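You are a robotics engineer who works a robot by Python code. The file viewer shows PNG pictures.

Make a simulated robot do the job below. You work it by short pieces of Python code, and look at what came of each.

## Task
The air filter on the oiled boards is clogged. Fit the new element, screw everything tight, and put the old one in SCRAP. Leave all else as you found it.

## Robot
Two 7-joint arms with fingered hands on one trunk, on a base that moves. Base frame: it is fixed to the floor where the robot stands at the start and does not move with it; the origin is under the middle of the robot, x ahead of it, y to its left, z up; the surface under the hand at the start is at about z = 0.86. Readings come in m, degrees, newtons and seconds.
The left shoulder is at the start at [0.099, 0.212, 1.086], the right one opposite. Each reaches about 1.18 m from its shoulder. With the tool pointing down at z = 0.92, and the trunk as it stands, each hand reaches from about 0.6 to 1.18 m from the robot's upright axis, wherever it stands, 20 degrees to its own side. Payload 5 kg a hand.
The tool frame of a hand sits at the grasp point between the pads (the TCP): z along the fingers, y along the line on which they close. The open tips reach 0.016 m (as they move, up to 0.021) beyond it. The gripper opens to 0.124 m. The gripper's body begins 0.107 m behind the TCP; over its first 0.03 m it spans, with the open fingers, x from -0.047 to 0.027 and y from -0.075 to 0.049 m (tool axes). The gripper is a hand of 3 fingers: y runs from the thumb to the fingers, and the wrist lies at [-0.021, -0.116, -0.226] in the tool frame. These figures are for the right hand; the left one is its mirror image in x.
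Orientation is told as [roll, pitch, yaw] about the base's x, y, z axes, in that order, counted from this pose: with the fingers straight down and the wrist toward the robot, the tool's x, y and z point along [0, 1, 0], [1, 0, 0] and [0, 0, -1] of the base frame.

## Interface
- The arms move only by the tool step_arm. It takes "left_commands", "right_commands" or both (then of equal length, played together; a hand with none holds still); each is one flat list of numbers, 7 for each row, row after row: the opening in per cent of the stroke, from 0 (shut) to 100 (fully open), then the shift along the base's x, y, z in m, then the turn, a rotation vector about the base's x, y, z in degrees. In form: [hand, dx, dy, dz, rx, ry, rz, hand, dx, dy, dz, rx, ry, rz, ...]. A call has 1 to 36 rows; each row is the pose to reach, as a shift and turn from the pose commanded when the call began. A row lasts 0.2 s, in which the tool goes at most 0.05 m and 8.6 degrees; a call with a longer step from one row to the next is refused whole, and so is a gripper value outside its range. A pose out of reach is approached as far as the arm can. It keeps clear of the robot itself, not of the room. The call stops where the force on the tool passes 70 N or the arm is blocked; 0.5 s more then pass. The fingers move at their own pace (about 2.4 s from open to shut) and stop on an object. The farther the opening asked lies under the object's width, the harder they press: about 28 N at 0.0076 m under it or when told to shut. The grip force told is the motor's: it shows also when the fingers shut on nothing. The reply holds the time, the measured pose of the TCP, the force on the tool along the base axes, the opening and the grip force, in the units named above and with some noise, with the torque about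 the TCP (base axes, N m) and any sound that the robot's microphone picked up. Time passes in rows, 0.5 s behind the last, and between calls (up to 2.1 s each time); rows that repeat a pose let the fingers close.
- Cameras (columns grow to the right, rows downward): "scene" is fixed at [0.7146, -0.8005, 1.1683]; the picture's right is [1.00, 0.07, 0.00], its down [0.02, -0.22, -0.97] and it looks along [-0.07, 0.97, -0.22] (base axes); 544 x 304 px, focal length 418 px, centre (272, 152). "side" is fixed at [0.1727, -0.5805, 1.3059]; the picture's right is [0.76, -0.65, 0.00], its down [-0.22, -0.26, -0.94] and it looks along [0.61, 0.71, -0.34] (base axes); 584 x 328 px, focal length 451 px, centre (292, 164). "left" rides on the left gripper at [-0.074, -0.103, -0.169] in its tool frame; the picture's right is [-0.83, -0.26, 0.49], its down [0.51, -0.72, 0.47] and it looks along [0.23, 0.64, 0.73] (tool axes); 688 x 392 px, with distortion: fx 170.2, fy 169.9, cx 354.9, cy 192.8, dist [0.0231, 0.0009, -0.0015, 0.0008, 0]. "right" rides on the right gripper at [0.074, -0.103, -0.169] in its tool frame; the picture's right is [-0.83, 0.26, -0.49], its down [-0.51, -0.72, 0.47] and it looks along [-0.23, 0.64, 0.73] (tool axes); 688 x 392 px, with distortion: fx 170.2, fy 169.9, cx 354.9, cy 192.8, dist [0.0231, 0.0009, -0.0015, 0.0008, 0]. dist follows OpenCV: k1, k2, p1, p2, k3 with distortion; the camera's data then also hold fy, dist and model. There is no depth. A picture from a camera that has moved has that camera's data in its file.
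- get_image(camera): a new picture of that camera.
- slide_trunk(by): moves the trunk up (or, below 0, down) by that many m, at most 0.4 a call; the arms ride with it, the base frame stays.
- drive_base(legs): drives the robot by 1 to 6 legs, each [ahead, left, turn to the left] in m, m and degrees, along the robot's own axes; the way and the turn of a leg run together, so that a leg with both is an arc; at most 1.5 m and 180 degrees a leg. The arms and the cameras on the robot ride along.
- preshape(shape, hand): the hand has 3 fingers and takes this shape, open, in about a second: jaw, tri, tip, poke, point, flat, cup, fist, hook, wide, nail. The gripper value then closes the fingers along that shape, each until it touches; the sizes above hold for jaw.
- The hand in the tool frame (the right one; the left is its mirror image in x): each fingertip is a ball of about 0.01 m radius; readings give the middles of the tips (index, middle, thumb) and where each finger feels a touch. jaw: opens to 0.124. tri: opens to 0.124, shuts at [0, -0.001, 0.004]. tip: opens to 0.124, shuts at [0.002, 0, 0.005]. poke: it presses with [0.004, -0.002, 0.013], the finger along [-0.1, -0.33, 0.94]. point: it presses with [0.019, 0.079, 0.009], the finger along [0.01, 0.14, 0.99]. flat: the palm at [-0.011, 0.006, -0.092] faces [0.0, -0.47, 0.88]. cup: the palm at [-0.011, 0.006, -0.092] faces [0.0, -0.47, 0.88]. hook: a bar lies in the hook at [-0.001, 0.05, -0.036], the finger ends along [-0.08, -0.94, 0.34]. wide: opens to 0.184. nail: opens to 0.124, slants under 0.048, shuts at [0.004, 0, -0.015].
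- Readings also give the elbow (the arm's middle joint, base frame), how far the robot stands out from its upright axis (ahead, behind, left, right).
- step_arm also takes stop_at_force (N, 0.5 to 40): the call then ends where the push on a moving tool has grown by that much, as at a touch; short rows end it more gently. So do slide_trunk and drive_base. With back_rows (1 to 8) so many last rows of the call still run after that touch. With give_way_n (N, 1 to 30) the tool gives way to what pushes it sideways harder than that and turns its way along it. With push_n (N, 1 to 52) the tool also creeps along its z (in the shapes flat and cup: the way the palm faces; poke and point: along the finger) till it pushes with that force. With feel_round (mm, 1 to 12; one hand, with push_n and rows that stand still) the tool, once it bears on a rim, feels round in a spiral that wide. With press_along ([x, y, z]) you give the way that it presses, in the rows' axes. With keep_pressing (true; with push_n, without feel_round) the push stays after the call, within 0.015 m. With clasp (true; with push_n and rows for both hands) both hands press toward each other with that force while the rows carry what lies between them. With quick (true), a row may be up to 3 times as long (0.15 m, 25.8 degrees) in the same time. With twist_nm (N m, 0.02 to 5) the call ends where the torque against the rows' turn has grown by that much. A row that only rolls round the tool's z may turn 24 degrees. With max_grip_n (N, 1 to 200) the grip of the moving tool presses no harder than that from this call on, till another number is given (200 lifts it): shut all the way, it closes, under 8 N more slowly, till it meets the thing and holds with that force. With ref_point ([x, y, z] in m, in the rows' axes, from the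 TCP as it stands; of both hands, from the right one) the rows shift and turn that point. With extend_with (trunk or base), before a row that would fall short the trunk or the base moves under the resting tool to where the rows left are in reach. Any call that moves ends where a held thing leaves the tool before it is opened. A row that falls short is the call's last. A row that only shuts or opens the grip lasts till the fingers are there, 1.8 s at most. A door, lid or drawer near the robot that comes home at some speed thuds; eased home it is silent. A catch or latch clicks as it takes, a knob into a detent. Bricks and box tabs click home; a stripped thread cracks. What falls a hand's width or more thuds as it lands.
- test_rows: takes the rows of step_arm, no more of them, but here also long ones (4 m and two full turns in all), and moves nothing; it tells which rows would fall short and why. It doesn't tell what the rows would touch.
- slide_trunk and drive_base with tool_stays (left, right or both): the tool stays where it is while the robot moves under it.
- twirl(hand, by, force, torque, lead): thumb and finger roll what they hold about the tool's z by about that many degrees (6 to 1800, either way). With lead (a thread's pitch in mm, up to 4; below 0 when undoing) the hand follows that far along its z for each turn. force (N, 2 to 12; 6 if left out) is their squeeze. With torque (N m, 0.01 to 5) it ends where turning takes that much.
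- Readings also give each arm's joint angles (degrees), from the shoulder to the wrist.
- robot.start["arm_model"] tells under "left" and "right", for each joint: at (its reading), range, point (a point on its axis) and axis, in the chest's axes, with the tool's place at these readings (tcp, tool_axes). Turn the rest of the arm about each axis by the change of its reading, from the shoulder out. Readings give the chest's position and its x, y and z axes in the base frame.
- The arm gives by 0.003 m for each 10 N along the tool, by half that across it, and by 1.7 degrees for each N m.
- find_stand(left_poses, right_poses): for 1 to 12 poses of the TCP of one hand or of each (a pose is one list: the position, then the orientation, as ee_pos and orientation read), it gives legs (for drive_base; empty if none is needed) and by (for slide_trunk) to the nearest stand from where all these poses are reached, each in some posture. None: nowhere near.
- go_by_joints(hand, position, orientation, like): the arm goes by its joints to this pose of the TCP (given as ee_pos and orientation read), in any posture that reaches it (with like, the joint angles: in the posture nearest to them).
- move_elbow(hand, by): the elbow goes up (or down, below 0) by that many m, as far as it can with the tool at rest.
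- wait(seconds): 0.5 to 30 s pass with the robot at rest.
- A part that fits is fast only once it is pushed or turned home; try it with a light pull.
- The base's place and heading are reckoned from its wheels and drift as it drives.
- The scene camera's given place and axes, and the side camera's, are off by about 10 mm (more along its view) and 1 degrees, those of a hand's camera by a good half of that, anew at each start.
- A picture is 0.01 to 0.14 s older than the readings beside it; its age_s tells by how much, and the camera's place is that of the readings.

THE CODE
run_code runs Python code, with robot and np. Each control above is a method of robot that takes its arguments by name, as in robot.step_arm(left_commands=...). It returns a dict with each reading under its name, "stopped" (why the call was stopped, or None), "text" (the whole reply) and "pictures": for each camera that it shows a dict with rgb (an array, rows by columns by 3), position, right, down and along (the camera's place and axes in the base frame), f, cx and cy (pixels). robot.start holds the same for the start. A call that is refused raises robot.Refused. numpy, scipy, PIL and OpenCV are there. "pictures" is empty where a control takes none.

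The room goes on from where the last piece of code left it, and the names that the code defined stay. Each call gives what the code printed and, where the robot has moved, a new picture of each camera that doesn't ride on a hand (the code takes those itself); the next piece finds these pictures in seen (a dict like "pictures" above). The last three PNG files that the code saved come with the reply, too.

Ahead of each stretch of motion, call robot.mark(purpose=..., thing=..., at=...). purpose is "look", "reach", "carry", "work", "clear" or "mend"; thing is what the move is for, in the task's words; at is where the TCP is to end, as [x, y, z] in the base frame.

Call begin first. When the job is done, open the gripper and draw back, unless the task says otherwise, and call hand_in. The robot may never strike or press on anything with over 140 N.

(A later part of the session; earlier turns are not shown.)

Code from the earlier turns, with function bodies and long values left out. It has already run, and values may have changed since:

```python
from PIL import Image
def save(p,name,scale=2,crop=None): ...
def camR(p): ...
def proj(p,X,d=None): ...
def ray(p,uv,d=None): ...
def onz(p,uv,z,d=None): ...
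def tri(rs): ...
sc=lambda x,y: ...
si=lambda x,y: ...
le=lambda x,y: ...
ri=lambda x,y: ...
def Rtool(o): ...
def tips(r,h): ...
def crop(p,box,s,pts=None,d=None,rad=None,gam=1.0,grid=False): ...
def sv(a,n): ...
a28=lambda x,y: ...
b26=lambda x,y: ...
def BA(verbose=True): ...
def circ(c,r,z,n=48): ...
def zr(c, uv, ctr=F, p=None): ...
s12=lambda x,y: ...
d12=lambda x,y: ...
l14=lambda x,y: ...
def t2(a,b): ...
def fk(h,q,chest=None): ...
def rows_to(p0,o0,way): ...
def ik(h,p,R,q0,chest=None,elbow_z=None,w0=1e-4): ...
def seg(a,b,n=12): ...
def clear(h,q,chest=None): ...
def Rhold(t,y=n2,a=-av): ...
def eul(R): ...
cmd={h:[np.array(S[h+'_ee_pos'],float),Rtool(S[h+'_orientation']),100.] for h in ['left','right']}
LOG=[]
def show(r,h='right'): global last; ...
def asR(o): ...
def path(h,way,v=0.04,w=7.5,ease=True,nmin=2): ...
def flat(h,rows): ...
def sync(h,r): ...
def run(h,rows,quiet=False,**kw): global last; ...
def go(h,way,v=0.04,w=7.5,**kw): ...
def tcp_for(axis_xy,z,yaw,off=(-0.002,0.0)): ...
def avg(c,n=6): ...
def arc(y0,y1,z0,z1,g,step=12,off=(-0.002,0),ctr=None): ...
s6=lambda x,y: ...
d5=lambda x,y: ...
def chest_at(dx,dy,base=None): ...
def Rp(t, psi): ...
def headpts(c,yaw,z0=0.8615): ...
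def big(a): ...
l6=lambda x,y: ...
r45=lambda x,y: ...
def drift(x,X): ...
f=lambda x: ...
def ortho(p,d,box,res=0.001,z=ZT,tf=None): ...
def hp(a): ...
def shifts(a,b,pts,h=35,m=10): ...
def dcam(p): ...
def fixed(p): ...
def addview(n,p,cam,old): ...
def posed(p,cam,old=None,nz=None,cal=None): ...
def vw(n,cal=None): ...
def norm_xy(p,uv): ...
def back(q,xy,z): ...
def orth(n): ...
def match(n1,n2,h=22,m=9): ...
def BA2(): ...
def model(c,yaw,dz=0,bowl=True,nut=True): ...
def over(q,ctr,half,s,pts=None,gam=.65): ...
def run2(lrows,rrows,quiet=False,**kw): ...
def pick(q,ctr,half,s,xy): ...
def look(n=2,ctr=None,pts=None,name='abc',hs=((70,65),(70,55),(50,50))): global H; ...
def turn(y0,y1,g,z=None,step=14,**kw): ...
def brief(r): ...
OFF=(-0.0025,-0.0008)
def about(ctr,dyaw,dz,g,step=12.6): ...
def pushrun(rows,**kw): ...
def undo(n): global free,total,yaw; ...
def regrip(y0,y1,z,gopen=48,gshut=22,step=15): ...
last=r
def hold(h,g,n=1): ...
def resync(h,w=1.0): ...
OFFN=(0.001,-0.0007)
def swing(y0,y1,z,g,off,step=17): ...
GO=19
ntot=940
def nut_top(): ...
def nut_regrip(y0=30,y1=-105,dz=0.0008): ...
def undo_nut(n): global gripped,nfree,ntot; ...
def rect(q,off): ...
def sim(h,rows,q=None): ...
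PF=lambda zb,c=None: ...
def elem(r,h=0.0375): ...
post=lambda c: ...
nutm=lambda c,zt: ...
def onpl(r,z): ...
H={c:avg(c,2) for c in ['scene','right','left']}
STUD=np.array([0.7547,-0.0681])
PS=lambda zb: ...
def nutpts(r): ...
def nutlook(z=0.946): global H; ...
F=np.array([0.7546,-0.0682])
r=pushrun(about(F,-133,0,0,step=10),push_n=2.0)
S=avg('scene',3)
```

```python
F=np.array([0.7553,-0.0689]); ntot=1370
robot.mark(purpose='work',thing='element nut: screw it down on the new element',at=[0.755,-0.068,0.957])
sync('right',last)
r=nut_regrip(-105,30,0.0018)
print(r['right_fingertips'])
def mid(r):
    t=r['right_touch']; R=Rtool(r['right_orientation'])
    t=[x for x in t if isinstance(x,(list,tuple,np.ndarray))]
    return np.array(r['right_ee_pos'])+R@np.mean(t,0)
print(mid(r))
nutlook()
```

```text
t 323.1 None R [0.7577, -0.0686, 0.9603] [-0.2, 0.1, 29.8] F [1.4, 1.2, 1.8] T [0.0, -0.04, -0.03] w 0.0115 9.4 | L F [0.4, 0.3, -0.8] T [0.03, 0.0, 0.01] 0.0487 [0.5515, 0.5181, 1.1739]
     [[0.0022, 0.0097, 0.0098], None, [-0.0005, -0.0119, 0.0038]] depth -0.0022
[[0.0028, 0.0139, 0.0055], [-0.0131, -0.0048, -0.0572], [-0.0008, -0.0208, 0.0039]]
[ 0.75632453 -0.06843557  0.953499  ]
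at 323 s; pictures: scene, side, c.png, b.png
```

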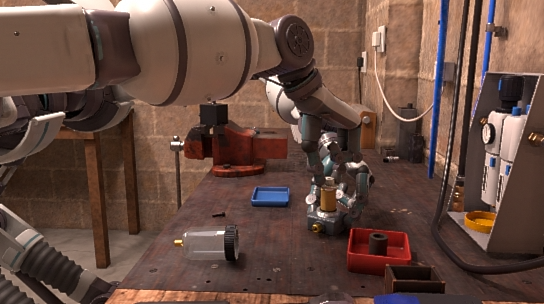

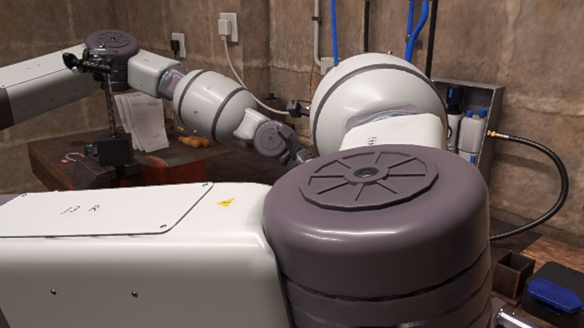

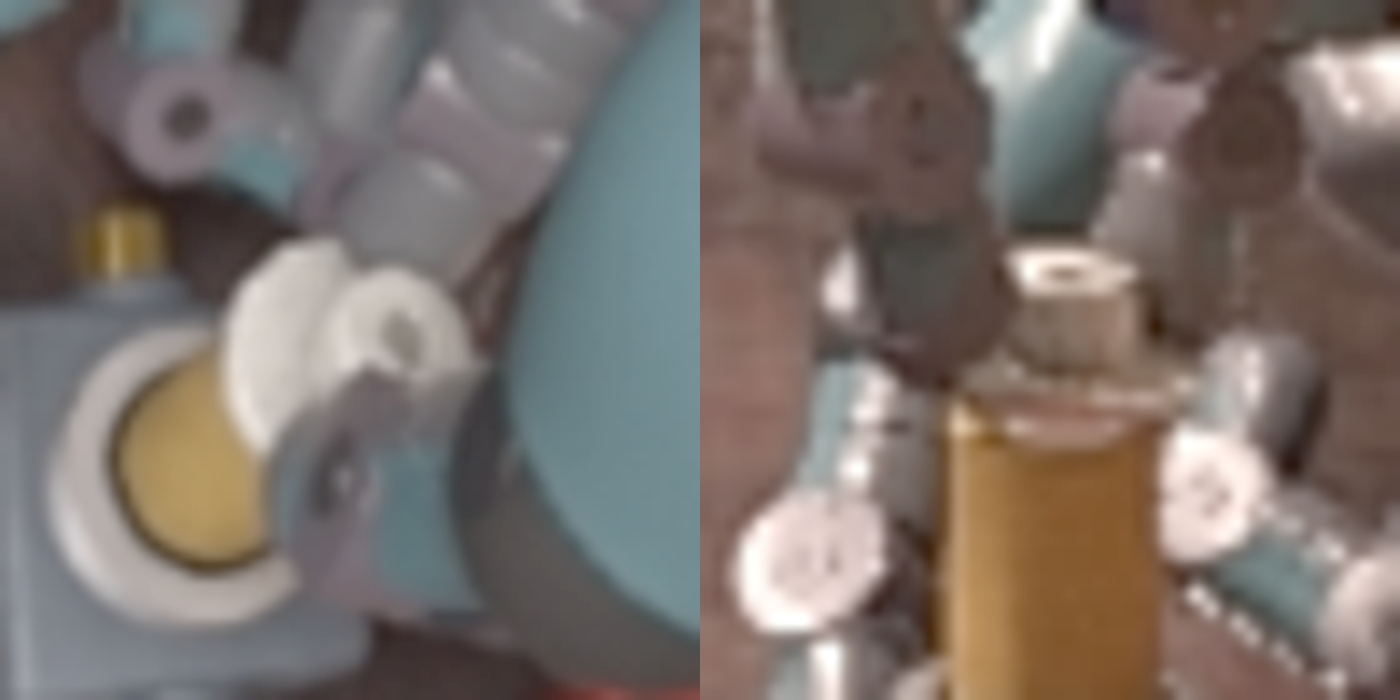

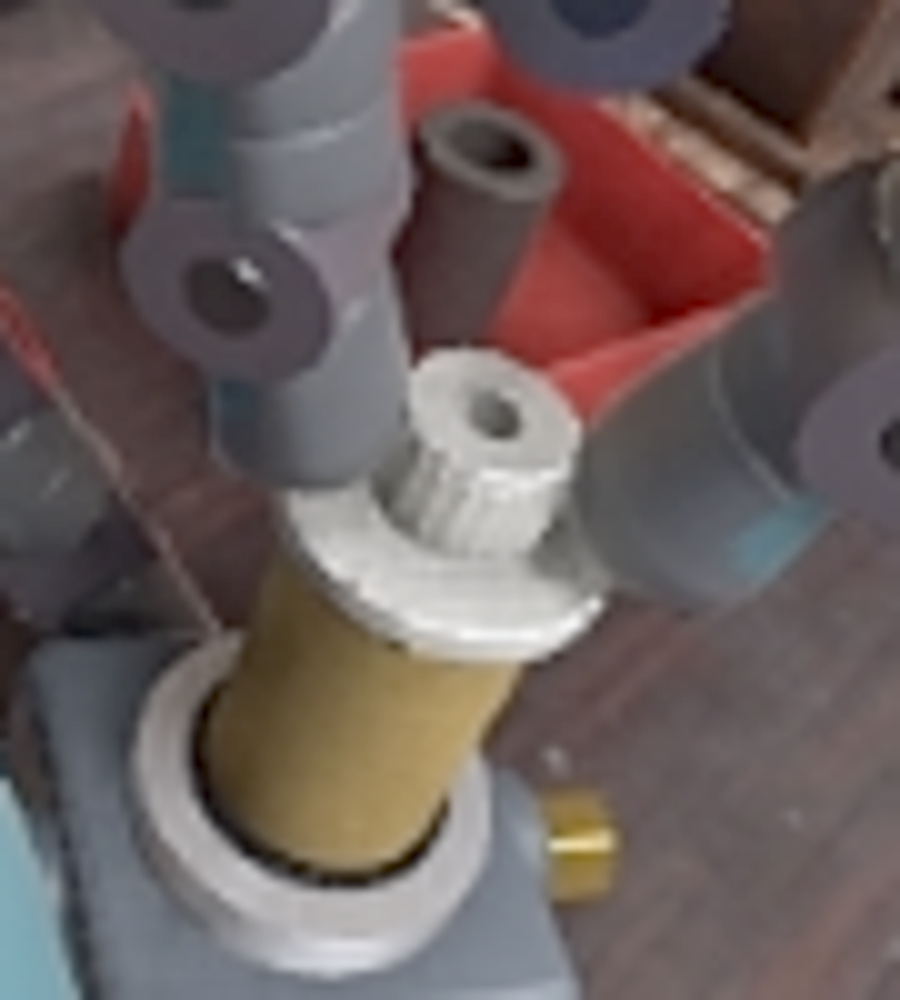

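```python
c0=np.r_[STUD,0.946]
qL,qR,qS=[posed(H[c],c) for c in ['left','right','scene']]
rl=pick(qL,c0,(45,50),10,(495,413)); rr=pick(qR,c0,(35,35),10,(400,338)); rs=pick(qS,c0,(25,25),14,(368,272))
print(tri([rl,rr,rs])); print(tri([rl,rs]),tri([rl,rr]))
```

```text
(array([ 0.75457778, -0.06921755,  0.95761185]), [0.7, 1.0, 0.4])
(array([ 0.75496343, -0.06896992,  0.95798554]), [0.2, 0.2]) (array([ 0.7547603 , -0.06951381,  0.95698507]), [0.8, 0.8])
at 323 s; pictures: none, as the robot has not moved
```

```python
H={c:avg(c,8) for c in ['scene','right','left']}
qL,qR,qS=[posed(H[c],c) for c in ['left','right','scene']]
cN=(0.7549,-0.069)
pts=np.r_[circ(cN,0.0095,0.958),circ(cN,0.018,0.9414),circ(cN,0.018,0.9444),circ(cN,0.014,0.9377),circ(cN,0.021,0.9005)]
sv(np.hstack([over(qS,c0,(22,22),18),over(qS,c0,(22,22),18,pts)]),'a.png')
sv(np.hstack([over(qL,c0,(28,30),14),over(qL,c0,(28,30),14,pts)]),'b.png')
sv(np.hstack([over(qR,c0,(25,25),16),over(qR,c0,(25,25),16,pts)]),'c.png')
```

```text
at 323 s; pictures: a.png, b.png, c.png
```

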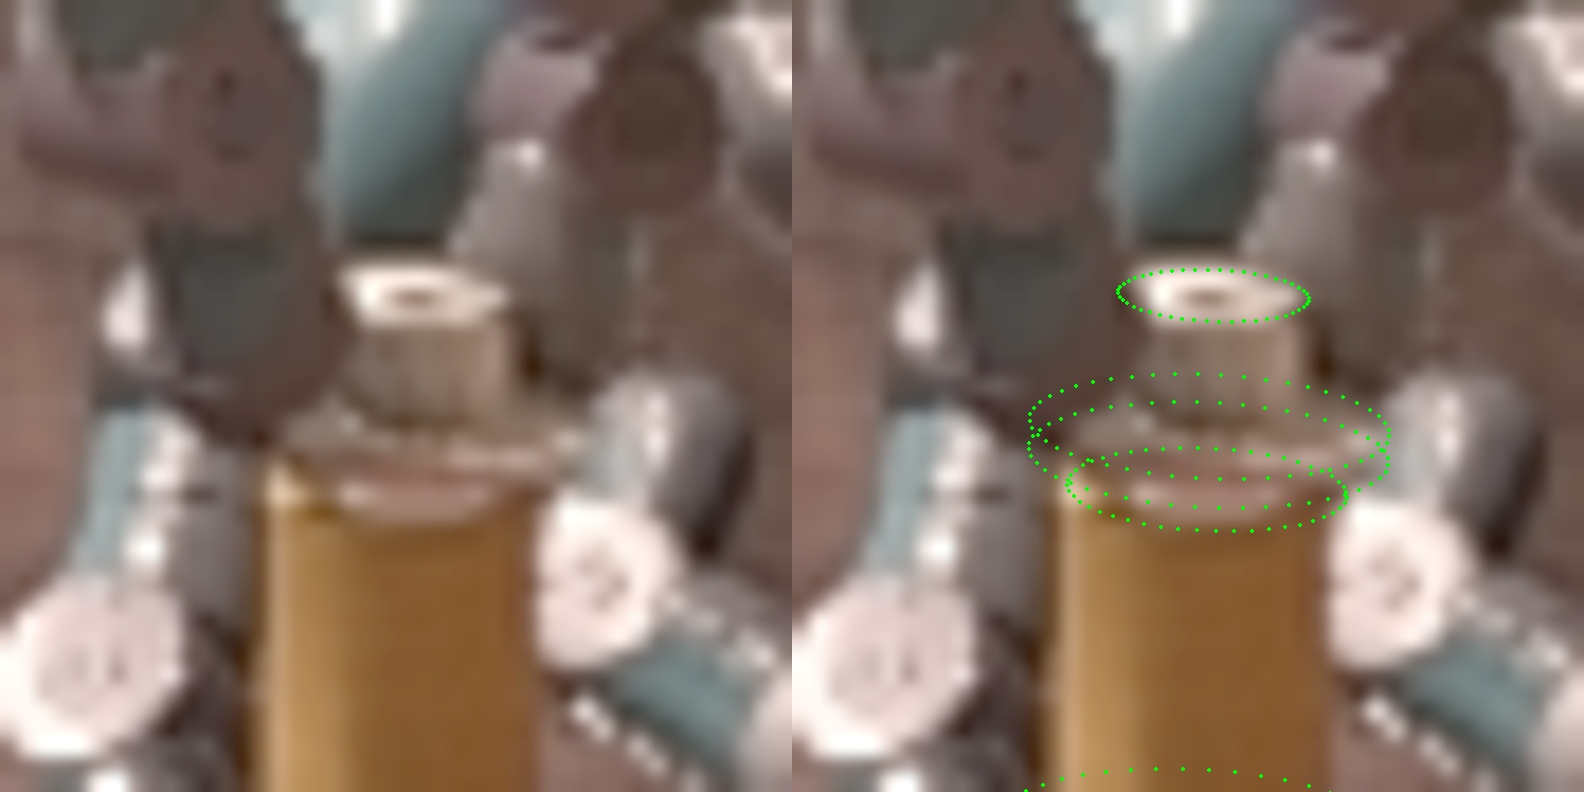

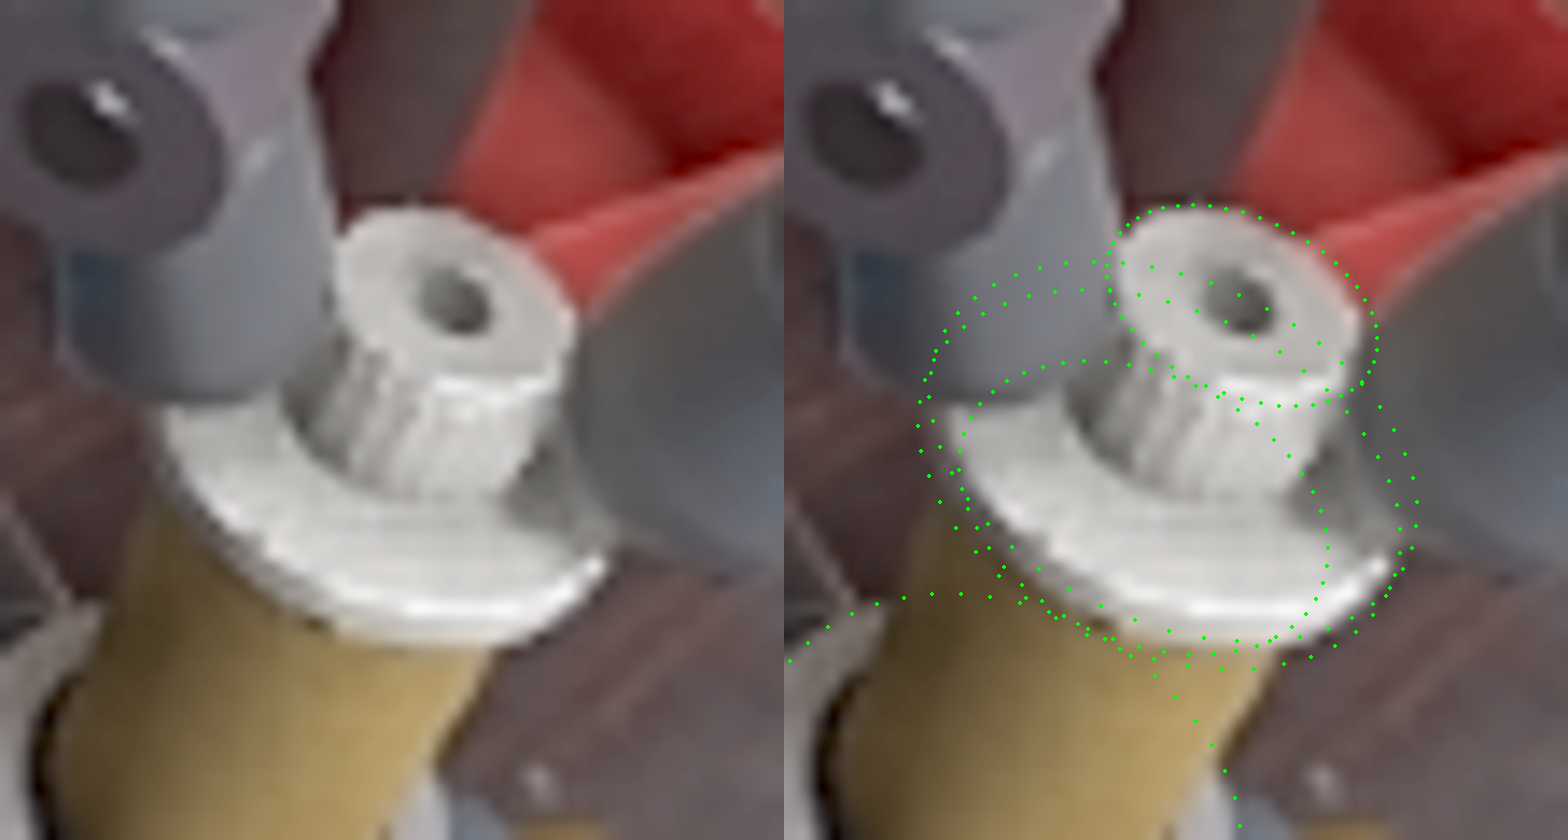

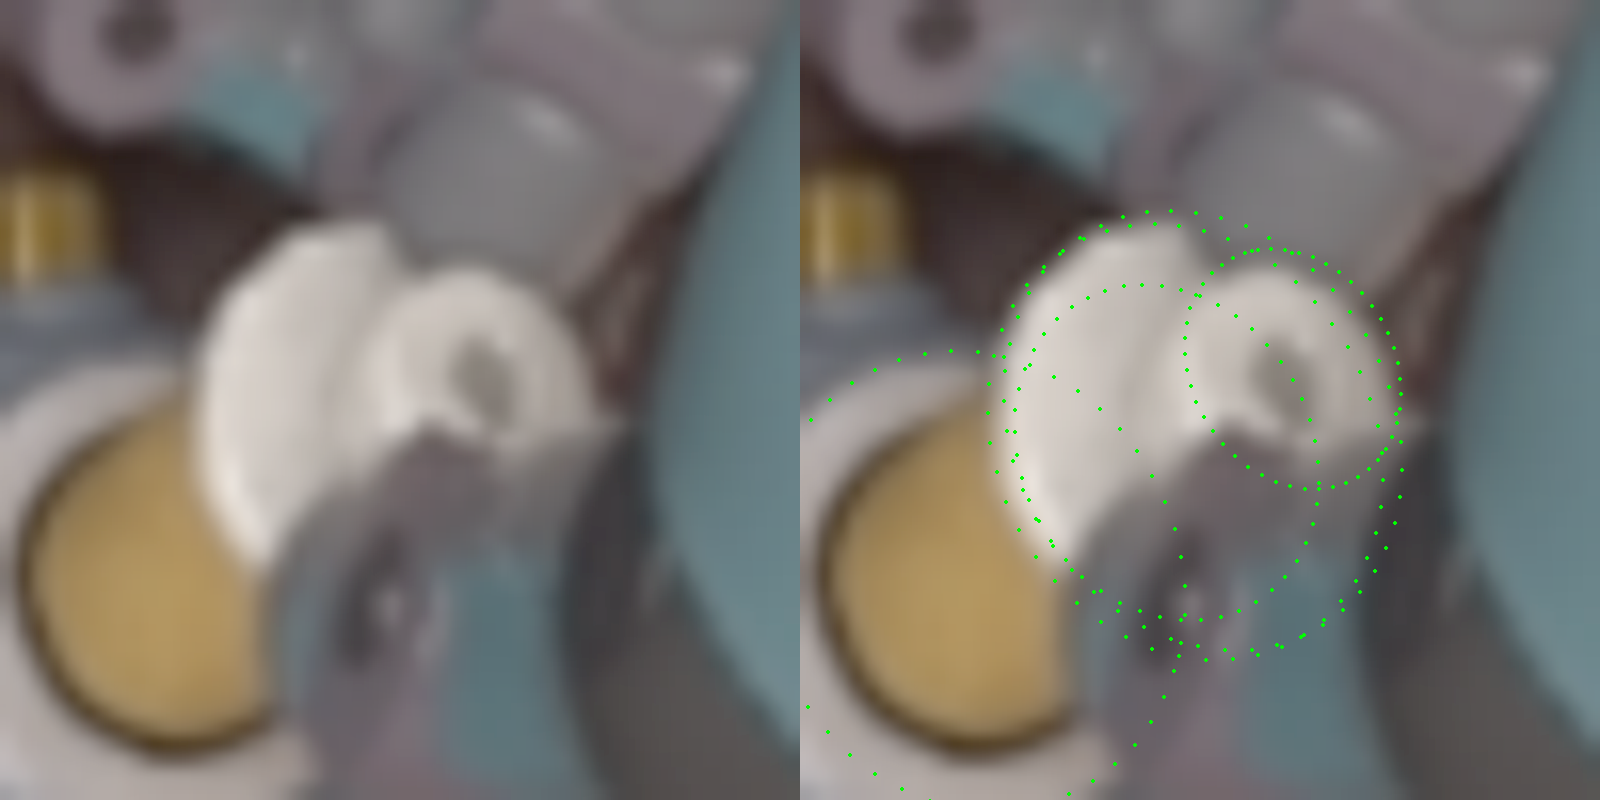

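```python
F=np.array([0.7550,-0.0689])
resync('right')
r=pushrun(about(F,-135,0,0,step=17),push_n=2,twist_nm=0.15); brief(r); print(r['right_touch'],r['right_fingertips'],mid(r))
print(r['text'][-400:])
def nutz(n=4):
    global H
    H={c:avg(c,n) for c in ['scene','right','left']}
    qL,qS=[posed(H[c],c) for c in ['left','scene']]
    pts=np.r_[circ(F,0.009,nut_top()),circ(F,0.014,0.9377)]
    sv(np.hstack([over(qS,c0,(22,22),16),over(qL,c0,(28,30),704/60,pts)[:704]]),'a.png')
ntot-=135
nutz()
```

```text
t 325.4 None R [0.7521, -0.0707, 0.9594] [0.1, 0.2, -105.3] F [3.2, -0.6, 3.0] T [-0.07, -0.04, -0.03] w 0.0124 9.4 | L F [-2.8, 1.1, 0.9] T [0.06, 0.03, -0.09] 0.0487 [0.5515, 0.5181, 1.1739]
[[0.002, 0.0108, 0.0115], None, [0.0012, -0.0109, 0.0026]] [[0.0035, 0.0141, 0.0051], [-0.0125, -0.0043, -0.0706], [-0.0001, -0.0188, 0.0032]] [ 0.75367484 -0.07105349  0.95235302]
35.2, -111.3, 94.9, -84.6, 116.3, -22.3]
right_elbow: [0.481, -0.293, 1.235]
right joints allow a turn about the tool's z of: [210.0, -140.0]
trunk travel left (down, up): [-0.271, 0.293]
robot x, y, heading: [0.0011, 0.1643, 0.2]
stands out: [0.872, 0.298, 0.439, 0.552]
chest position: [0.0837, 0.1673, 1.0957]
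chest axes: [[0.8059, 0.0001, -0.592], [0.0002, 1.0, 0.0004], [0.592, -0.0004, 0.8059]]
at 325 s; pictures: scene, side, a.png
```

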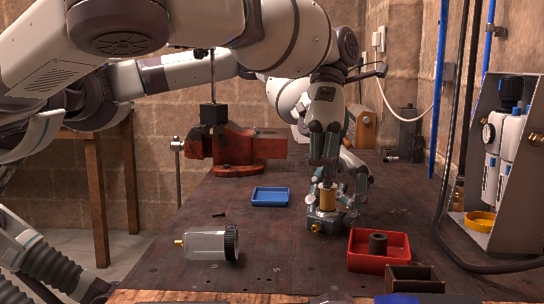

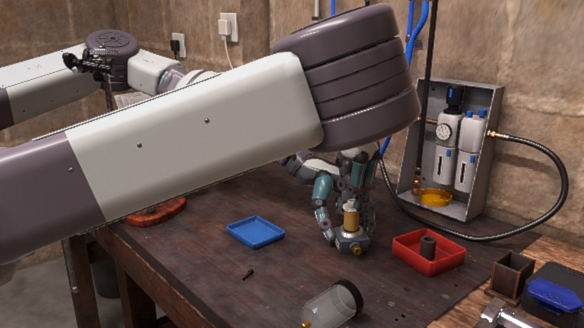

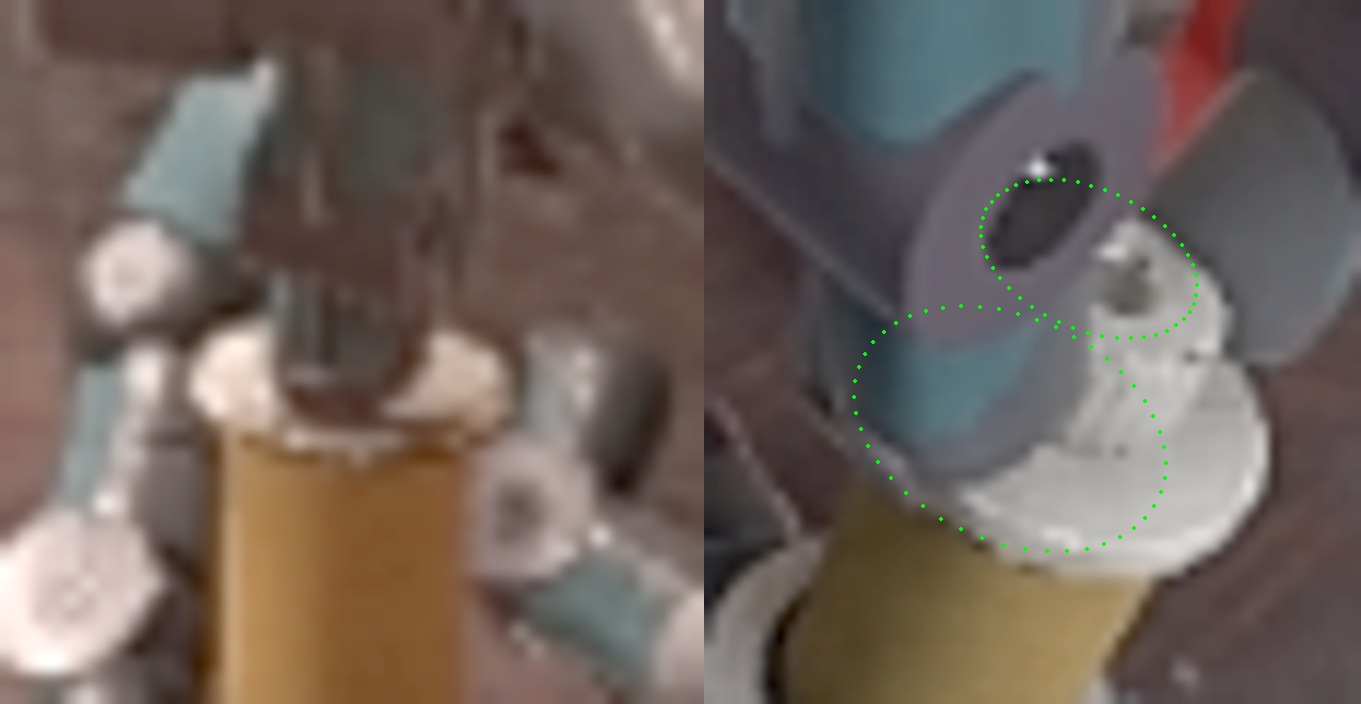

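```python
for r_ in LOG:
    if 'right_ee_pos' in r_ and r_['clock']>20:
        print(r_['clock'],r_.get('right_shape'),np.round(r_['right_ee_pos'],4),r_['right_orientation'][2],'F',r_['right_ft_force'],'Tz',r_['right_torque'][2],'w',r_['right_gripper_width'],r_['right_grasp_force'],'LTz',r_['left_torque'][2],(r_['stopped'] or '')[:70], r_.get('sound',''))
```

```text
-28.0 F [-0.9, 0.0, -0.2] Tz -0.05 w 0.0399 28.1 LTz 0.11  
46.4 jaw [ 0.7577 -0.0672  0.9573] -28.0 F [-0.9, 0.0, -0.2] Tz -0.05 w 0.0399 28.1 LTz 0.11  
47.6 jaw [ 0.7559 -0.0663  0.9578] 9.5 F [-1.9, 0.8, -2.8] Tz -0.03 w 0.04 27.8 LTz 0.05  
51.7 jaw [ 0.7596 -0.0659  0.9599] -67.4 F [0.7, 1.1, -1.0] Tz 0.05 w 0.0414 27.8 LTz 0.01  
53.7 jaw [ 0.7558 -0.0642  0.9606] 20.2 F [-3.2, 1.1, -1.7] Tz -0.07 w 0.0403 27.7 LTz 0.08  
57.8 jaw [ 0.76   -0.0672  0.9604] -67.8 F [0.5, 2.0, -0.4] Tz 0.01 w 0.0406 27.5 LTz -0.02  
59.8 jaw [ 0.756  -0.0667  0.9625] 20.1 F [-3.7, 0.6, -1.6] Tz -0.04 w 0.0395 28.0 LTz 0.07  
63.9 jaw [ 0.7613 -0.0675  0.9611] -67.8 F [1.1, 0.0, -0.2] Tz 0.03 w 0.0409 27.8 LTz -0.03  
66.0 jaw [ 0.7561 -0.064   0.9598] 19.9 F [-5.1, -0.3, -1.6] Tz -0.03 w 0.0401 28.0 LTz 0.07  
71.0 jaw [ 0.7588 -0.0682  0.9618] -67.9 F [-0.2, 0.4, 0.6] Tz 0.03 w 0.0408 28.0 LTz 0.0  
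73.0 jaw [ 0.7554 -0.0668  0.9635] 20.2 F [-3.5, -0.5, -1.1] Tz 0.0 w 0.0403 28.4 LTz 0.06  
77.1 jaw [ 0.7601 -0.0674  0.962 ] -67.9 F [0.3, 0.8, -0.2] Tz -0.01 w 0.0407 27.8 LTz -0.04  
79.1 jaw [ 0.7548 -0.065   0.9623] 20.4 F [-0.7, -1.7, -1.9] Tz -0.07 w 0.0401 28.0 LTz 0.04  
83.2 jaw [ 0.76   -0.0673  0.964 ] -67.8 F [0.8, 0.6, 0.6] Tz 0.03 w 0.0419 27.8 LTz 0.03  
85.1 jaw [ 0.755  -0.0655  0.9637] 20.3 F [-2.1, -1.6, -1.9] Tz -0.01 w 0.0412 27.7 LTz 0.06  
89.3 jaw [ 0.7573 -0.0676  0.9634] -67.9 F [-0.3, 1.4, 0.4] Tz 0.03 w 0.0408 28.5 LTz -0.05  
91.4 jaw [ 0.755  -0.0679  0.9648] 20.1 F [-1.4, 0.0, -2.6] Tz -0.03 w 0.0395 27.9 LTz 0.06  
95.6 jaw [ 0.7592 -0.0692  0.9618] -67.9 F [-0.4, 1.0, -0.2] Tz -0.01 w 0.0379 27.9 LTz -0.03  
97.6 jaw [ 0.7583 -0.0652  0.9639] 20.4 F [-2.5, 0.0, -2.4] Tz -0.06 w 0.0373 27.8 LTz 0.03  
101.8 jaw [ 0.7594 -0.0671  0.9636] -68.0 F [0.1, -0.6, 0.6] Tz -0.03 w 0.0398 27.9 LTz -0.02  
103.7 jaw [ 0.7544 -0.0656  0.9635] 20.2 F [-1.1, -1.1, -2.4] Tz -0.07 w 0.0391 28.1 LTz 0.07  
107.9 jaw [ 0.7582 -0.068   0.9647] -67.8 F [1.1, 0.3, 0.1] Tz 0.01 w 0.0394 27.7 LTz 0.01  
109.8 jaw [ 0.7563 -0.0662  0.967 ] 20.2 F [-2.6, -0.9, -1.4] Tz -0.05 w 0.0383 27.8 LTz 0.08  
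113.7 jaw [ 0.7597 -0.0669  0.963 ] -68.0 F [0.4, 0.3, 1.1] Tz -0.03 w 0.0402 27.6 LTz 0.04  
115.7 jaw [ 0.7556 -0.0655  0.9639] 20.2 F [-1.0, 0.8, -1.1] Tz -0.05 w 0.0384 25.4 LTz 0.01  
116.7 jaw [ 0.7559 -0.0652  0.9641] 20.1 F [-1.2, 0.9, 0.1] Tz 0.0 w 0.0384 28.5 LTz 0.04 stopped in row 3 (right hand): the force on the tool changed by as muc 
120.9 jaw [ 0.7598 -0.067   0.9635] -68.0 F [1.6, 1.2, -0.7] Tz 0.02 w 0.0419 28.2 LTz -0.06  
122.8 jaw [ 0.7538 -0.065   0.9647] 20.2 F [-0.6, 0.4, -1.3] Tz -0.02 w 0.0404 28.8 LTz -0.04  
127.0 jaw [ 0.7578 -0.0687  0.9652] -67.8 F [0.1, 0.3, 0.4] Tz -0.02 w 0.0398 28.4 LTz -0.01  
128.9 jaw [ 0.7563 -0.0659  0.971 ] 20.2 F [-0.2, 0.6, -0.8] Tz 0.01 w 0.0398 28.2 LTz -0.02  
130.1 jaw [ 0.7548 -0.0676  1.035 ] 19.9 F [0.8, 0.7, -0.1] Tz -0.04 w 0.0398 28.3 LTz -0.03  
132.3 jaw [ 0.6364 -0.2061  0.9341] 19.9 F [0.0, 0.2, -1.8] Tz -0.01 w 0.0398 27.9 LTz 0.0  
133.8 jaw [ 0.6366 -0.2065  0.9289] 19.9 F [-0.2, 0.6, 0.8] Tz -0.01 w 0.0398 28.0 LTz 0.01 stopped in row 5 (right hand): the force on the tool changed by as muc 
135.7 jaw [ 0.6848 -0.1449  0.9961] -5.0 F [-0.3, -0.5, -0.2] Tz -0.01 w 0.0856 0.1 LTz 0.01  
139.3 tip [ 0.754  -0.0685  0.9799] -24.8 F [0.5, 0.0, 0.1] Tz 0.03 w 0.0451 0.7 LTz 0.02  
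140.8 tip [ 0.7557 -0.0686  0.9569] -24.8 F [0.2, 0.2, 0.0] Tz -0.02 w 0.0302 0.0 LTz -0.01  
204.6 tip [ 0.755  -0.0696  0.9594] 15.8 F [0.4, -0.3, -0.1] Tz -0.01 w 0.0886 0.1 LTz 0.04  
208.7 tip [ 0.7549 -0.0685  0.9569] -104.8 F [0.0, -1.5, 0.6] Tz 0.03 w 0.015 11.9 LTz -0.01  
211.0 tip [ 0.7563 -0.0705  0.9598] 30.1 F [-0.7, -0.6, -1.9] Tz 0.0 w 0.0134 12.0 LTz 0.01  
215.6 tip [ 0.7535 -0.0685  0.9592] -105.1 F [-2.2, -0.9, -0.3] Tz -0.01 w 0.0122 12.0 LTz 0.01  
217.8 tip [ 0.7594 -0.0712  0.96  ] 30.0 F [-0.5, 1.3, -2.0] Tz -0.04 w 0.0116 12.2 LTz 0.0  
222.2 tip [ 0.7551 -0.0702  0.9611] -105.1 F [0.8, -0.6, 0.7] Tz -0.06 w 0.0112 11.6 LTz -0.05  
224.6 tip [ 0.7576 -0.0689  0.9686] 30.0 F [0.5, 0.3, 1.3] Tz 0.01 w 0.0056 0.0 LTz 0.0  
228.7 tip [ 0.7542 -0.07    0.9592] -104.8 F [-0.2, 0.4, 1.4] Tz 0.0 w 0.013 12.2 LTz 0.01  
231.1 tip [ 0.7564 -0.0694  0.9618] 29.7 F [-0.4, -1.1, -2.4] Tz -0.04 w 0.0118 12.1 LTz 0.0  
235.0 tip [ 0.7546 -0.069   0.9593] -105.4 F [-1.8, -4.1, 7.5] Tz -0.01 w 0.0095 8.3 LTz -0.04  
237.3 tip [ 0.7573 -0.0691  0.9599] 30.1 F [-0.8, -2.1, -2.1] Tz -0.03 w 0.0116 11.8 LTz 0.03  
241.6 tip [ 0.7557 -0.0682  0.9584] -104.9 F [0.3, -0.2, 0.0] Tz 0.04 w 0.0191 11.9 LTz -0.03  
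243.9 tip [ 0.7562 -0.0682  0.9603] 30.0 F [0.4, -1.7, 0.1] Tz -0.04 w 0.0174 12.5 LTz 0.01  
247.7 tip [ 0.7539 -0.0691  0.9596] -104.9 F [-1.4, -1.7, 3.3] Tz -0.02 w 0.0124 11.8 LTz -0.03  
250.1 tip [ 0.7558 -0.0701  0.961 ] 30.0 F [-0.8, 0.0, -2.2] Tz -0.02 w 0.0108 11.5 LTz 0.0  
254.0 tip [ 0.753  -0.0694  0.9602] -104.9 F [-1.9, -2.2, 2.8] Tz -0.05 w 0.0102 11.8 LTz 0.01  
256.4 tip [ 0.7571 -0.0701  0.9656] 30.1 F [0.2, 0.9, 0.7] Tz 0.02 w 0.0089 5.1 LTz 0.03  
257.7 tip [ 0.7577 -0.0687  0.9854] 29.8 F [-0.2, -0.1, -0.8] Tz -0.03 w 0.0106 4.8 LTz -0.02  
259.8 tip [ 0.6848 -0.1655  0.8887] 0.0 F [0.4, 0.8, 0.9] Tz -0.01 w 0.0089 4.8 LTz 0.02  
261.6 tip [ 0.685  -0.1641  0.879 ] 0.1 F [-0.4, -0.2, 0.3] Tz 0.01 w 0.0082 7.2 LTz 0.02 stopped in row 7 (right hand): the force on the tool changed by as muc 
263.1 tip [ 0.685  -0.1641  0.8787] 0.1 F [-0.3, -0.4, -1.0] Tz -0.01 w 0.0326 0.0 LTz 0.0  
266.5 tip [ 0.7557 -0.0689  0.9317] -5.1 F [-0.2, -0.4, -0.4] Tz 0.0 w 0.0368 0.1 LTz 0.0  
268.0 tip [ 0.7555 -0.069   0.9318] -5.0 F [-0.3, 0.0, -0.1] Tz 0.04 w 0.0249 9.6 LTz 0.02  
270.9 tip [ 0.7555 -0.0675  0.9887] -5.1 F [-0.5, 0.1, -1.4] Tz -0.02 w 0.0236 9.4 LTz 0.0  
274.8 tip [ 0.8242 -0.1924  0.913 ] -115.3 F [0.2, 0.2, -0.9] Tz 0.05 w 0.0237 10.4 LTz -0.02  
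276.9 tip [ 0.8249 -0.1922  0.8951] -115.2 F [0.0, -0.3, 1.5] Tz -0.02 w 0.0236 10.4 LTz 0.03 stopped in row 8 (right hand): the force on the tool changed by as muc 
278.4 tip [ 0.8248 -0.1922  0.8948] -115.2 F [-0.3, -0.5, -0.6] Tz 0.01 w 0.0328 0.1 LTz -0.01  
283.6 tip [ 0.6846 -0.165   0.9246] 14.7 F [-0.5, 0.0, 0.4] Tz 0.0 w 0.0328 0.1 LTz -0.01  
285.1 tip [ 0.6847 -0.165   0.9242] 14.8 F [0.2, 0.9, 0.9] Tz 0.01 w 0.0328 0.1 LTz -0.01  
288.6 tip [ 0.6849 -0.1648  0.9245] 14.8 F [-0.4, 0.3, 0.8] Tz 0.02 w 0.0328 0.1 LTz -0.03  
290.7 tip [ 0.685  -0.1649  0.9247] 14.8 F [0.0, -0.4, 0.2] Tz -0.01 w 0.0328 0.0 LTz 0.02  
291.8 tip [ 0.6849 -0.1649  0.9244] 14.8 F [-0.1, -0.3, -0.3] Tz -0.02 w 0.0328 0.0 LTz 0.0  
293.4 tip [ 0.6848 -0.1649  0.9244] 14.8 F [0.4, 1.1, 0.4] Tz 0.0 w 0.0328 0.0 LTz -0.02  
297.2 tip [ 0.686  -0.1659  0.9243] 14.8 F [-0.1, 0.5, -0.3] Tz -0.01 w 0.0328 0.0 LTz 0.03  
300.9 tip [ 0.6856 -0.1659  0.9245] 14.8 F [0.2, 1.0, 0.2] Tz 0.02 w 0.0328 0.2 LTz 0.02 stopped in row 15 (left hand): the force on the tool changed by as muc 
302.7 tip [ 0.6856 -0.1659  0.9246] 14.8 F [0.0, 0.7, 0.3] Tz 0.04 w 0.0328 0.1 LTz 0.0  
305.4 tip [ 0.6857 -0.1658  0.9246] 14.8 F [0.1, -0.6, -0.4] Tz 0.01 w 0.0328 0.2 LTz 0.01  
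307.0 tip [ 0.6857 -0.1659  0.9246] 14.8 F [0.3, 0.9, 0.6] Tz -0.01 w 0.0328 0.1 LTz 0.01  
308.5 tip [ 0.6827 -0.1597  0.8786] 14.7 F [-0.3, 0.5, -0.4] Tz 0.01 w 0.0264 0.0 LTz 0.03  
309.8 tip [ 0.6831 -0.1611  0.8806] 14.8 F [0.8, -0.4, -0.3] Tz 0.01 w 0.0156 10.0 LTz -0.05  
312.7 tip [ 0.754  -0.0682  0.971 ] 27.9 F [0.1, -0.7, -0.4] Tz -0.01 w 0.0146 10.1 LTz 0.01  
314.9 tip [ 0.753  -0.0696  0.9625] 27.9 F [0.6, 1.2, 1.2] Tz 0.04 w 0.0145 10.0 LTz 0.02 stopped in row 9 (right hand): the force on the tool changed by as muc 
318.4 tip [ 0.7549 -0.0672  0.9619] -105.2 F [2.6, -1.4, 2.1] Tz 0.0 w 0.0144 9.7 LTz -0.07  
323.1 tip [ 0.7577 -0.0686  0.9603] 29.8 F [1.4, 1.2, 1.8] Tz -0.03 w 0.0115 9.4 LTz 0.01  
325.4 tip [ 0.7521 -0.0707  0.9594] -105.3 F [3.2, -0.6, 3.0] Tz -0.03 w 0.0124 9.4 LTz -0.09
at 325 s; pictures: none, as the robot has not moved
```

```python
OFFN=(0.001,-0.0007)
def nut_stroke(dz=0.0028,tw=0.14,comp=(0.0012,0.0),grip=None,y0=-105,y1=30,y2=-105):
    global ntot
    kw={} if grip is None else dict(max_grip_n=grip)
    rows=hold('right',GO)+swing(y0,y1,nut_top()+dz,GO,OFFN); rows+=[(0,rows[-1][1],rows[-1][2])]
    r=run('right',rows,quiet=True,**kw); brief(r); print('    ',r['right_touch'])
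    rows=about(F,y2-y1,(y2-y1)/360*0.001,0,step=17); n=len(rows)
    rows=[(g,p+np.r_[comp,0]*(i+1)/n,R) for i,(g,p,R) in enumerate(rows)]
    r=run('right',rows,quiet=True,twist_nm=tw); brief(r); print('    ',r['right_touch'])
    ntot-=y1-r['right_orientation'][2]
    return r
robot.mark(purpose='work',thing='element nut: screw it down on the new element',at=[0.755,-0.069,0.958])
for i in range(3):
    r=nut_stroke(grip=12 if i==0 else None)
    if r['stopped'] or r['right_grasp_force']<6: break
print(ntot,nut_top()); nutz()
```

```text
t 330.6 None R [0.7539, -0.0688, 0.961] [-0.1, 0.1, 30.2] F [1.0, -0.2, 0.2] T [0.05, -0.05, -0.03] w 0.0117 12.4 | L F [-0.2, 0.0, 0.2] T [0.0, 0.03, -0.03] 0.0485 [0.5515, 0.5181, 1.1739]
     [[-0.0007, 0.0118, 0.0097], None, [0.0005, -0.0089, 0.0034]]
t 332.7 None R [0.7535, -0.0696, 0.9617] [-0.1, 0.2, -105.2] F [1.4, -0.5, 3.7] T [-0.03, 0.01, 0.02] w 0.0108 12.0 | L F [-0.9, 1.8, 0.1] T [0.02, 0.03, -0.06] 0.0485 [0.5515, 0.5181, 1.1739]
     [[0.0019, 0.0087, 0.0078], None, [-0.0003, -0.0095, 0.0039]]
t 337.1 None R [0.7544, -0.0684, 0.961] [-0.2, -0.1, 30.2] F [2.2, 1.6, -0.7] T [0.03, -0.08, -0.01] w 0.0128 11.7 | L F [-0.4, -0.1, -0.9] T [-0.01, 0.01, 0.04] 0.0485 [0.5515, 0.5181, 1.1739]
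     [[-0.0026, 0.0131, 0.0109], None, [-0.0005, -0.0087, 0.0026]]
t 339.3 None R [0.7535, -0.0697, 0.9595] [0.1, 0.2, -105.1] F [1.9, -1.2, 0.9] T [-0.15, 0.0, 0.01] w 0.013 11.5 | L F [-0.7, 1.6, 0.6] T [0.02, 0.01, -0.03] 0.0485 [0.5518, 0.5186, 1.174]
     [[-0.0008, 0.0117, 0.0091], None, [-0.0005, -0.0089, 0.0021]]
t 343.6 None R [0.754, -0.069, 0.9603] [-0.1, 0.0, 29.9] F [0.0, 0.1, 0.9] T [0.05, -0.03, 0.01] w 0.0146 12.2 | L F [-0.2, 0.0, -0.4] T [0.01, 0.01, -0.01] 0.0485 [0.5493, 0.5163, 1.1773]
     [[0.0014, 0.0098, 0.0077], None, [-0.0006, -0.0101, 0.0038]]
t 345.8 None R [0.7539, -0.0699, 0.9604] [0.2, 0.3, -104.9] F [2.5, -0.4, 2.5] T [0.0, -0.02, -0.01] w 0.0126 11.4 | L F [-1.9, 0.5, -0.2] T [0.01, 0.03, -0.07] 0.0483 [0.5493, 0.5163, 1.1773]
     [[0.0006, 0.0097, 0.0068], None, [-0.0009, -0.0093, 0.004]]
829.8 0.956605
at 346 s; pictures: scene, side, a.png
```

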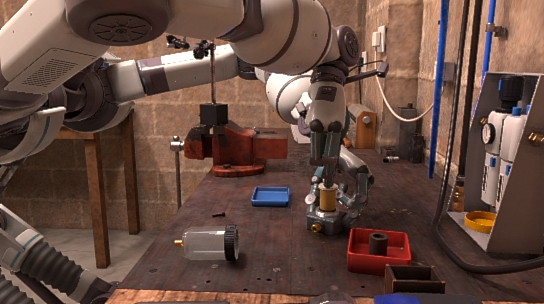

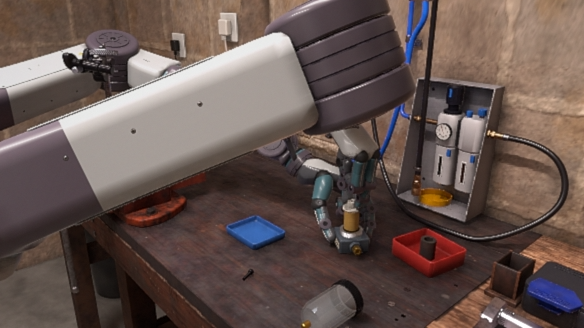

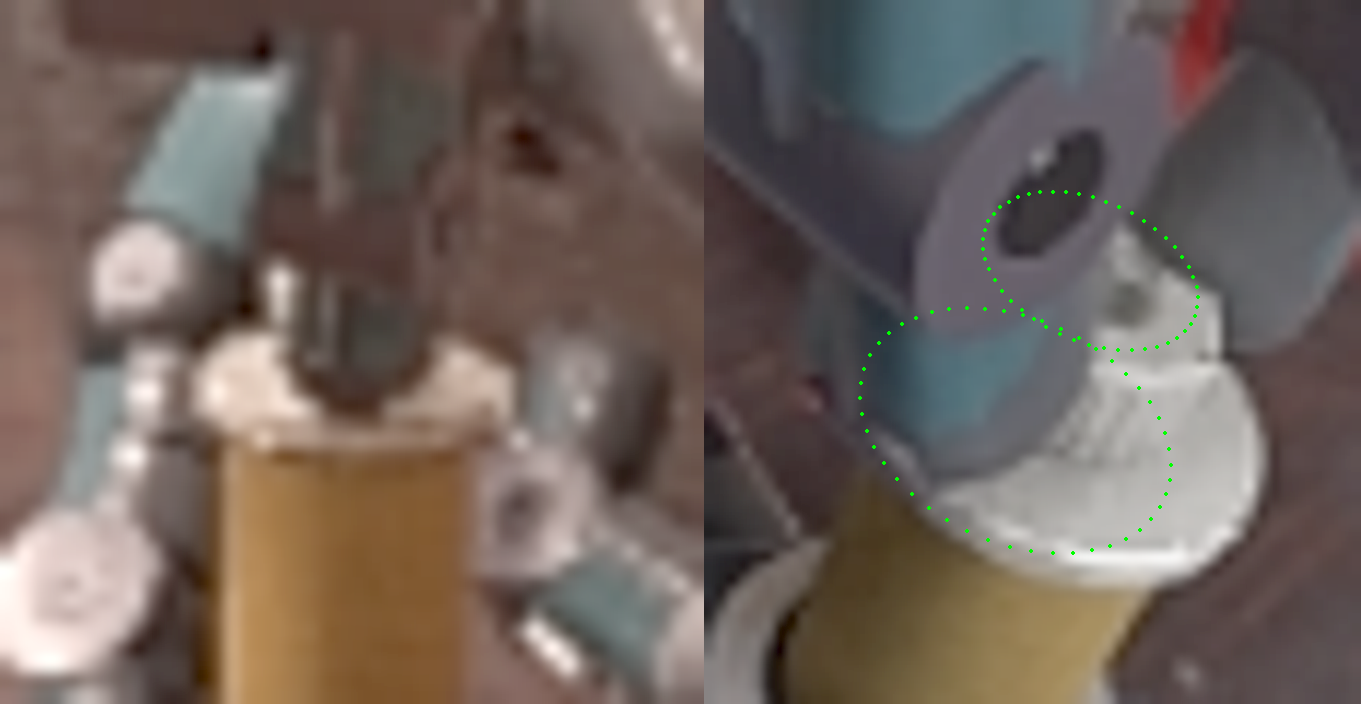

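```python
F=np.array([0.7548,-0.069])
def nut_grip(dz=0.0028,grip=None,y1=30):
    kw={} if grip is None else dict(max_grip_n=grip)
    y0=eul(cmd['right'][1])[2]
    rows=hold('right',GO)+swing(y0,y1,nut_top()+dz,GO,OFFN); rows+=[(0,rows[-1][1],rows[-1][2])]
    r=run('right',rows,quiet=True,**kw); brief(r); print('    ',r['right_touch']); return r
def nut_turn(by=-135,tw=0.14,comp=(0.0014,0.0),step=17):
    global ntot
    y1=last['right_orientation'][2]
    rows=about(F,by,by/360*0.001,0,step=step); n=len(rows)
    rows=[(g,p+np.r_[comp,0]*(i+1)/n,R) for i,(g,p,R) in enumerate(rows)]
    r=run('right',rows,quiet=True,twist_nm=tw); brief(r); print('    ',r['right_touch'])
    ntot-=y1-r['right_orientation'][2]; return r
def nutz2(n=4):
    global H,qL,qR,qS
    H={c:avg(c,n) for c in ['scene','right','left']}
    qL,qR,qS=[posed(H[c],c) for c in ['left','right','scene']]
    pts=np.r_[circ(F,0.009,nut_top()),circ(F,0.014,0.9377)]
    sv(np.hstack([over(qS,c0,(22,22),16,pts),over(qL,c0,(28,30),704/60,pts)[:704],over(qR,c0,(22,22),16,pts)]),'a.png')
for i in range(2):
    r=nut_grip(); r=nut_turn()
    if r['stopped'] or r['right_grasp_force']<6: break
if not r['stopped']: r=nut_grip()
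print(ntot,nut_top()); nutz2()
```

```text
t 349.9 None R [0.7539, -0.0696, 0.9587] [-0.1, -0.1, 30.1] F [-0.3, 0.1, 0.1] T [0.03, -0.06, 0.03] w 0.0167 11.7 | L F [1.3, -0.5, 0.4] T [0.02, 0.04, 0.0] 0.0483 [0.5493, 0.5163, 1.1773]
     [[-0.0005, 0.0157, 0.0123], None, [0.0015, -0.0082, 0.0026]]
t 352.1 None R [0.7542, -0.0679, 0.9589] [0.0, 0.2, -105.0] F [2.1, 1.4, 0.5] T [-0.05, 0.04, 0.03] w 0.0162 12.0 | L F [-0.3, -0.5, 0.2] T [0.02, 0.07, -0.01] 0.0485 [0.5493, 0.5163, 1.1773]
     [[-0.0001, 0.0148, 0.0113], None, [-0.0004, -0.0086, 0.0029]]
t 356.0 None R [0.7541, -0.0711, 0.9578] [0.0, 0.3, 30.1] F [0.3, 0.2, -0.1] T [0.03, -0.07, 0.02] w 0.0168 11.6 | L F [-0.2, -0.6, -0.2] T [0.02, 0.02, -0.01] 0.048 [0.5493, 0.5163, 1.1773]
     [[-0.0016, 0.0144, 0.012], None, [0.0, -0.0096, 0.003]]
t 358.2 None R [0.7527, -0.0694, 0.9587] [0.0, 0.1, -105.1] F [1.9, -0.6, 0.0] T [-0.1, 0.0, 0.03] w 0.0172 12.1 | L F [-0.2, 1.0, 0.2] T [0.06, 0.0, -0.06] 0.0478 [0.5493, 0.5163, 1.1773]
     [[-0.0002, 0.0154, 0.0113], None, [0.001, -0.0077, 0.003]]
t 362.5 None R [0.7545, -0.07, 0.9599] [-0.2, 0.1, 30.0] F [0.0, 0.0, 0.9] T [0.03, -0.03, -0.04] w 0.0144 7.0 | L F [0.0, 0.1, 0.1] T [0.01, -0.04, 0.01] 0.0478 [0.5493, 0.5163, 1.1773]
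     [[-0.0002, 0.011, 0.0076], None, [-0.001, -0.0098, 0.0035]]
559.5 0.9558541666666667
at 363 s; pictures: scene, side
```

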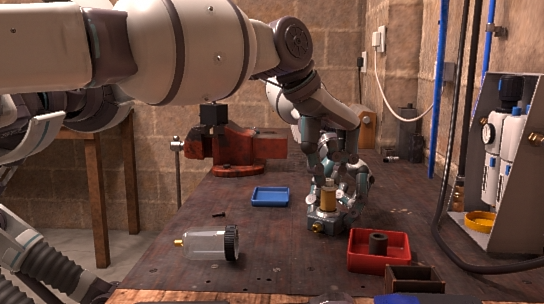

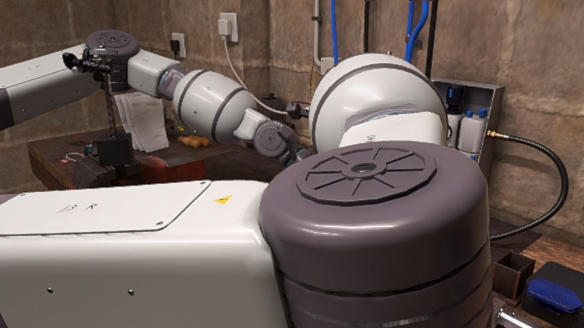

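```python
def nutz2(n=4):
    global H,qL,qR,qS
    H={c:avg(c,n) for c in ['scene','right','left']}
    qL,qR,qS=[posed(H[c],c) for c in ['left','right','scene']]
    pts=np.r_[circ(F,0.009,nut_top()),circ(F,0.014,0.9377)]
    sv(np.hstack([over(qS,c0,(22,22),16),over(qS,c0,(22,22),16,pts)]),'a.png')
    sv(np.hstack([over(qL,c0,(25,25),14),over(qR,c0,(25,25),14)]),'b.png')
nutz2(6); print(last['right_grasp_force'])
```

```text
7.0
at 363 s; pictures: a.png, b.png
```

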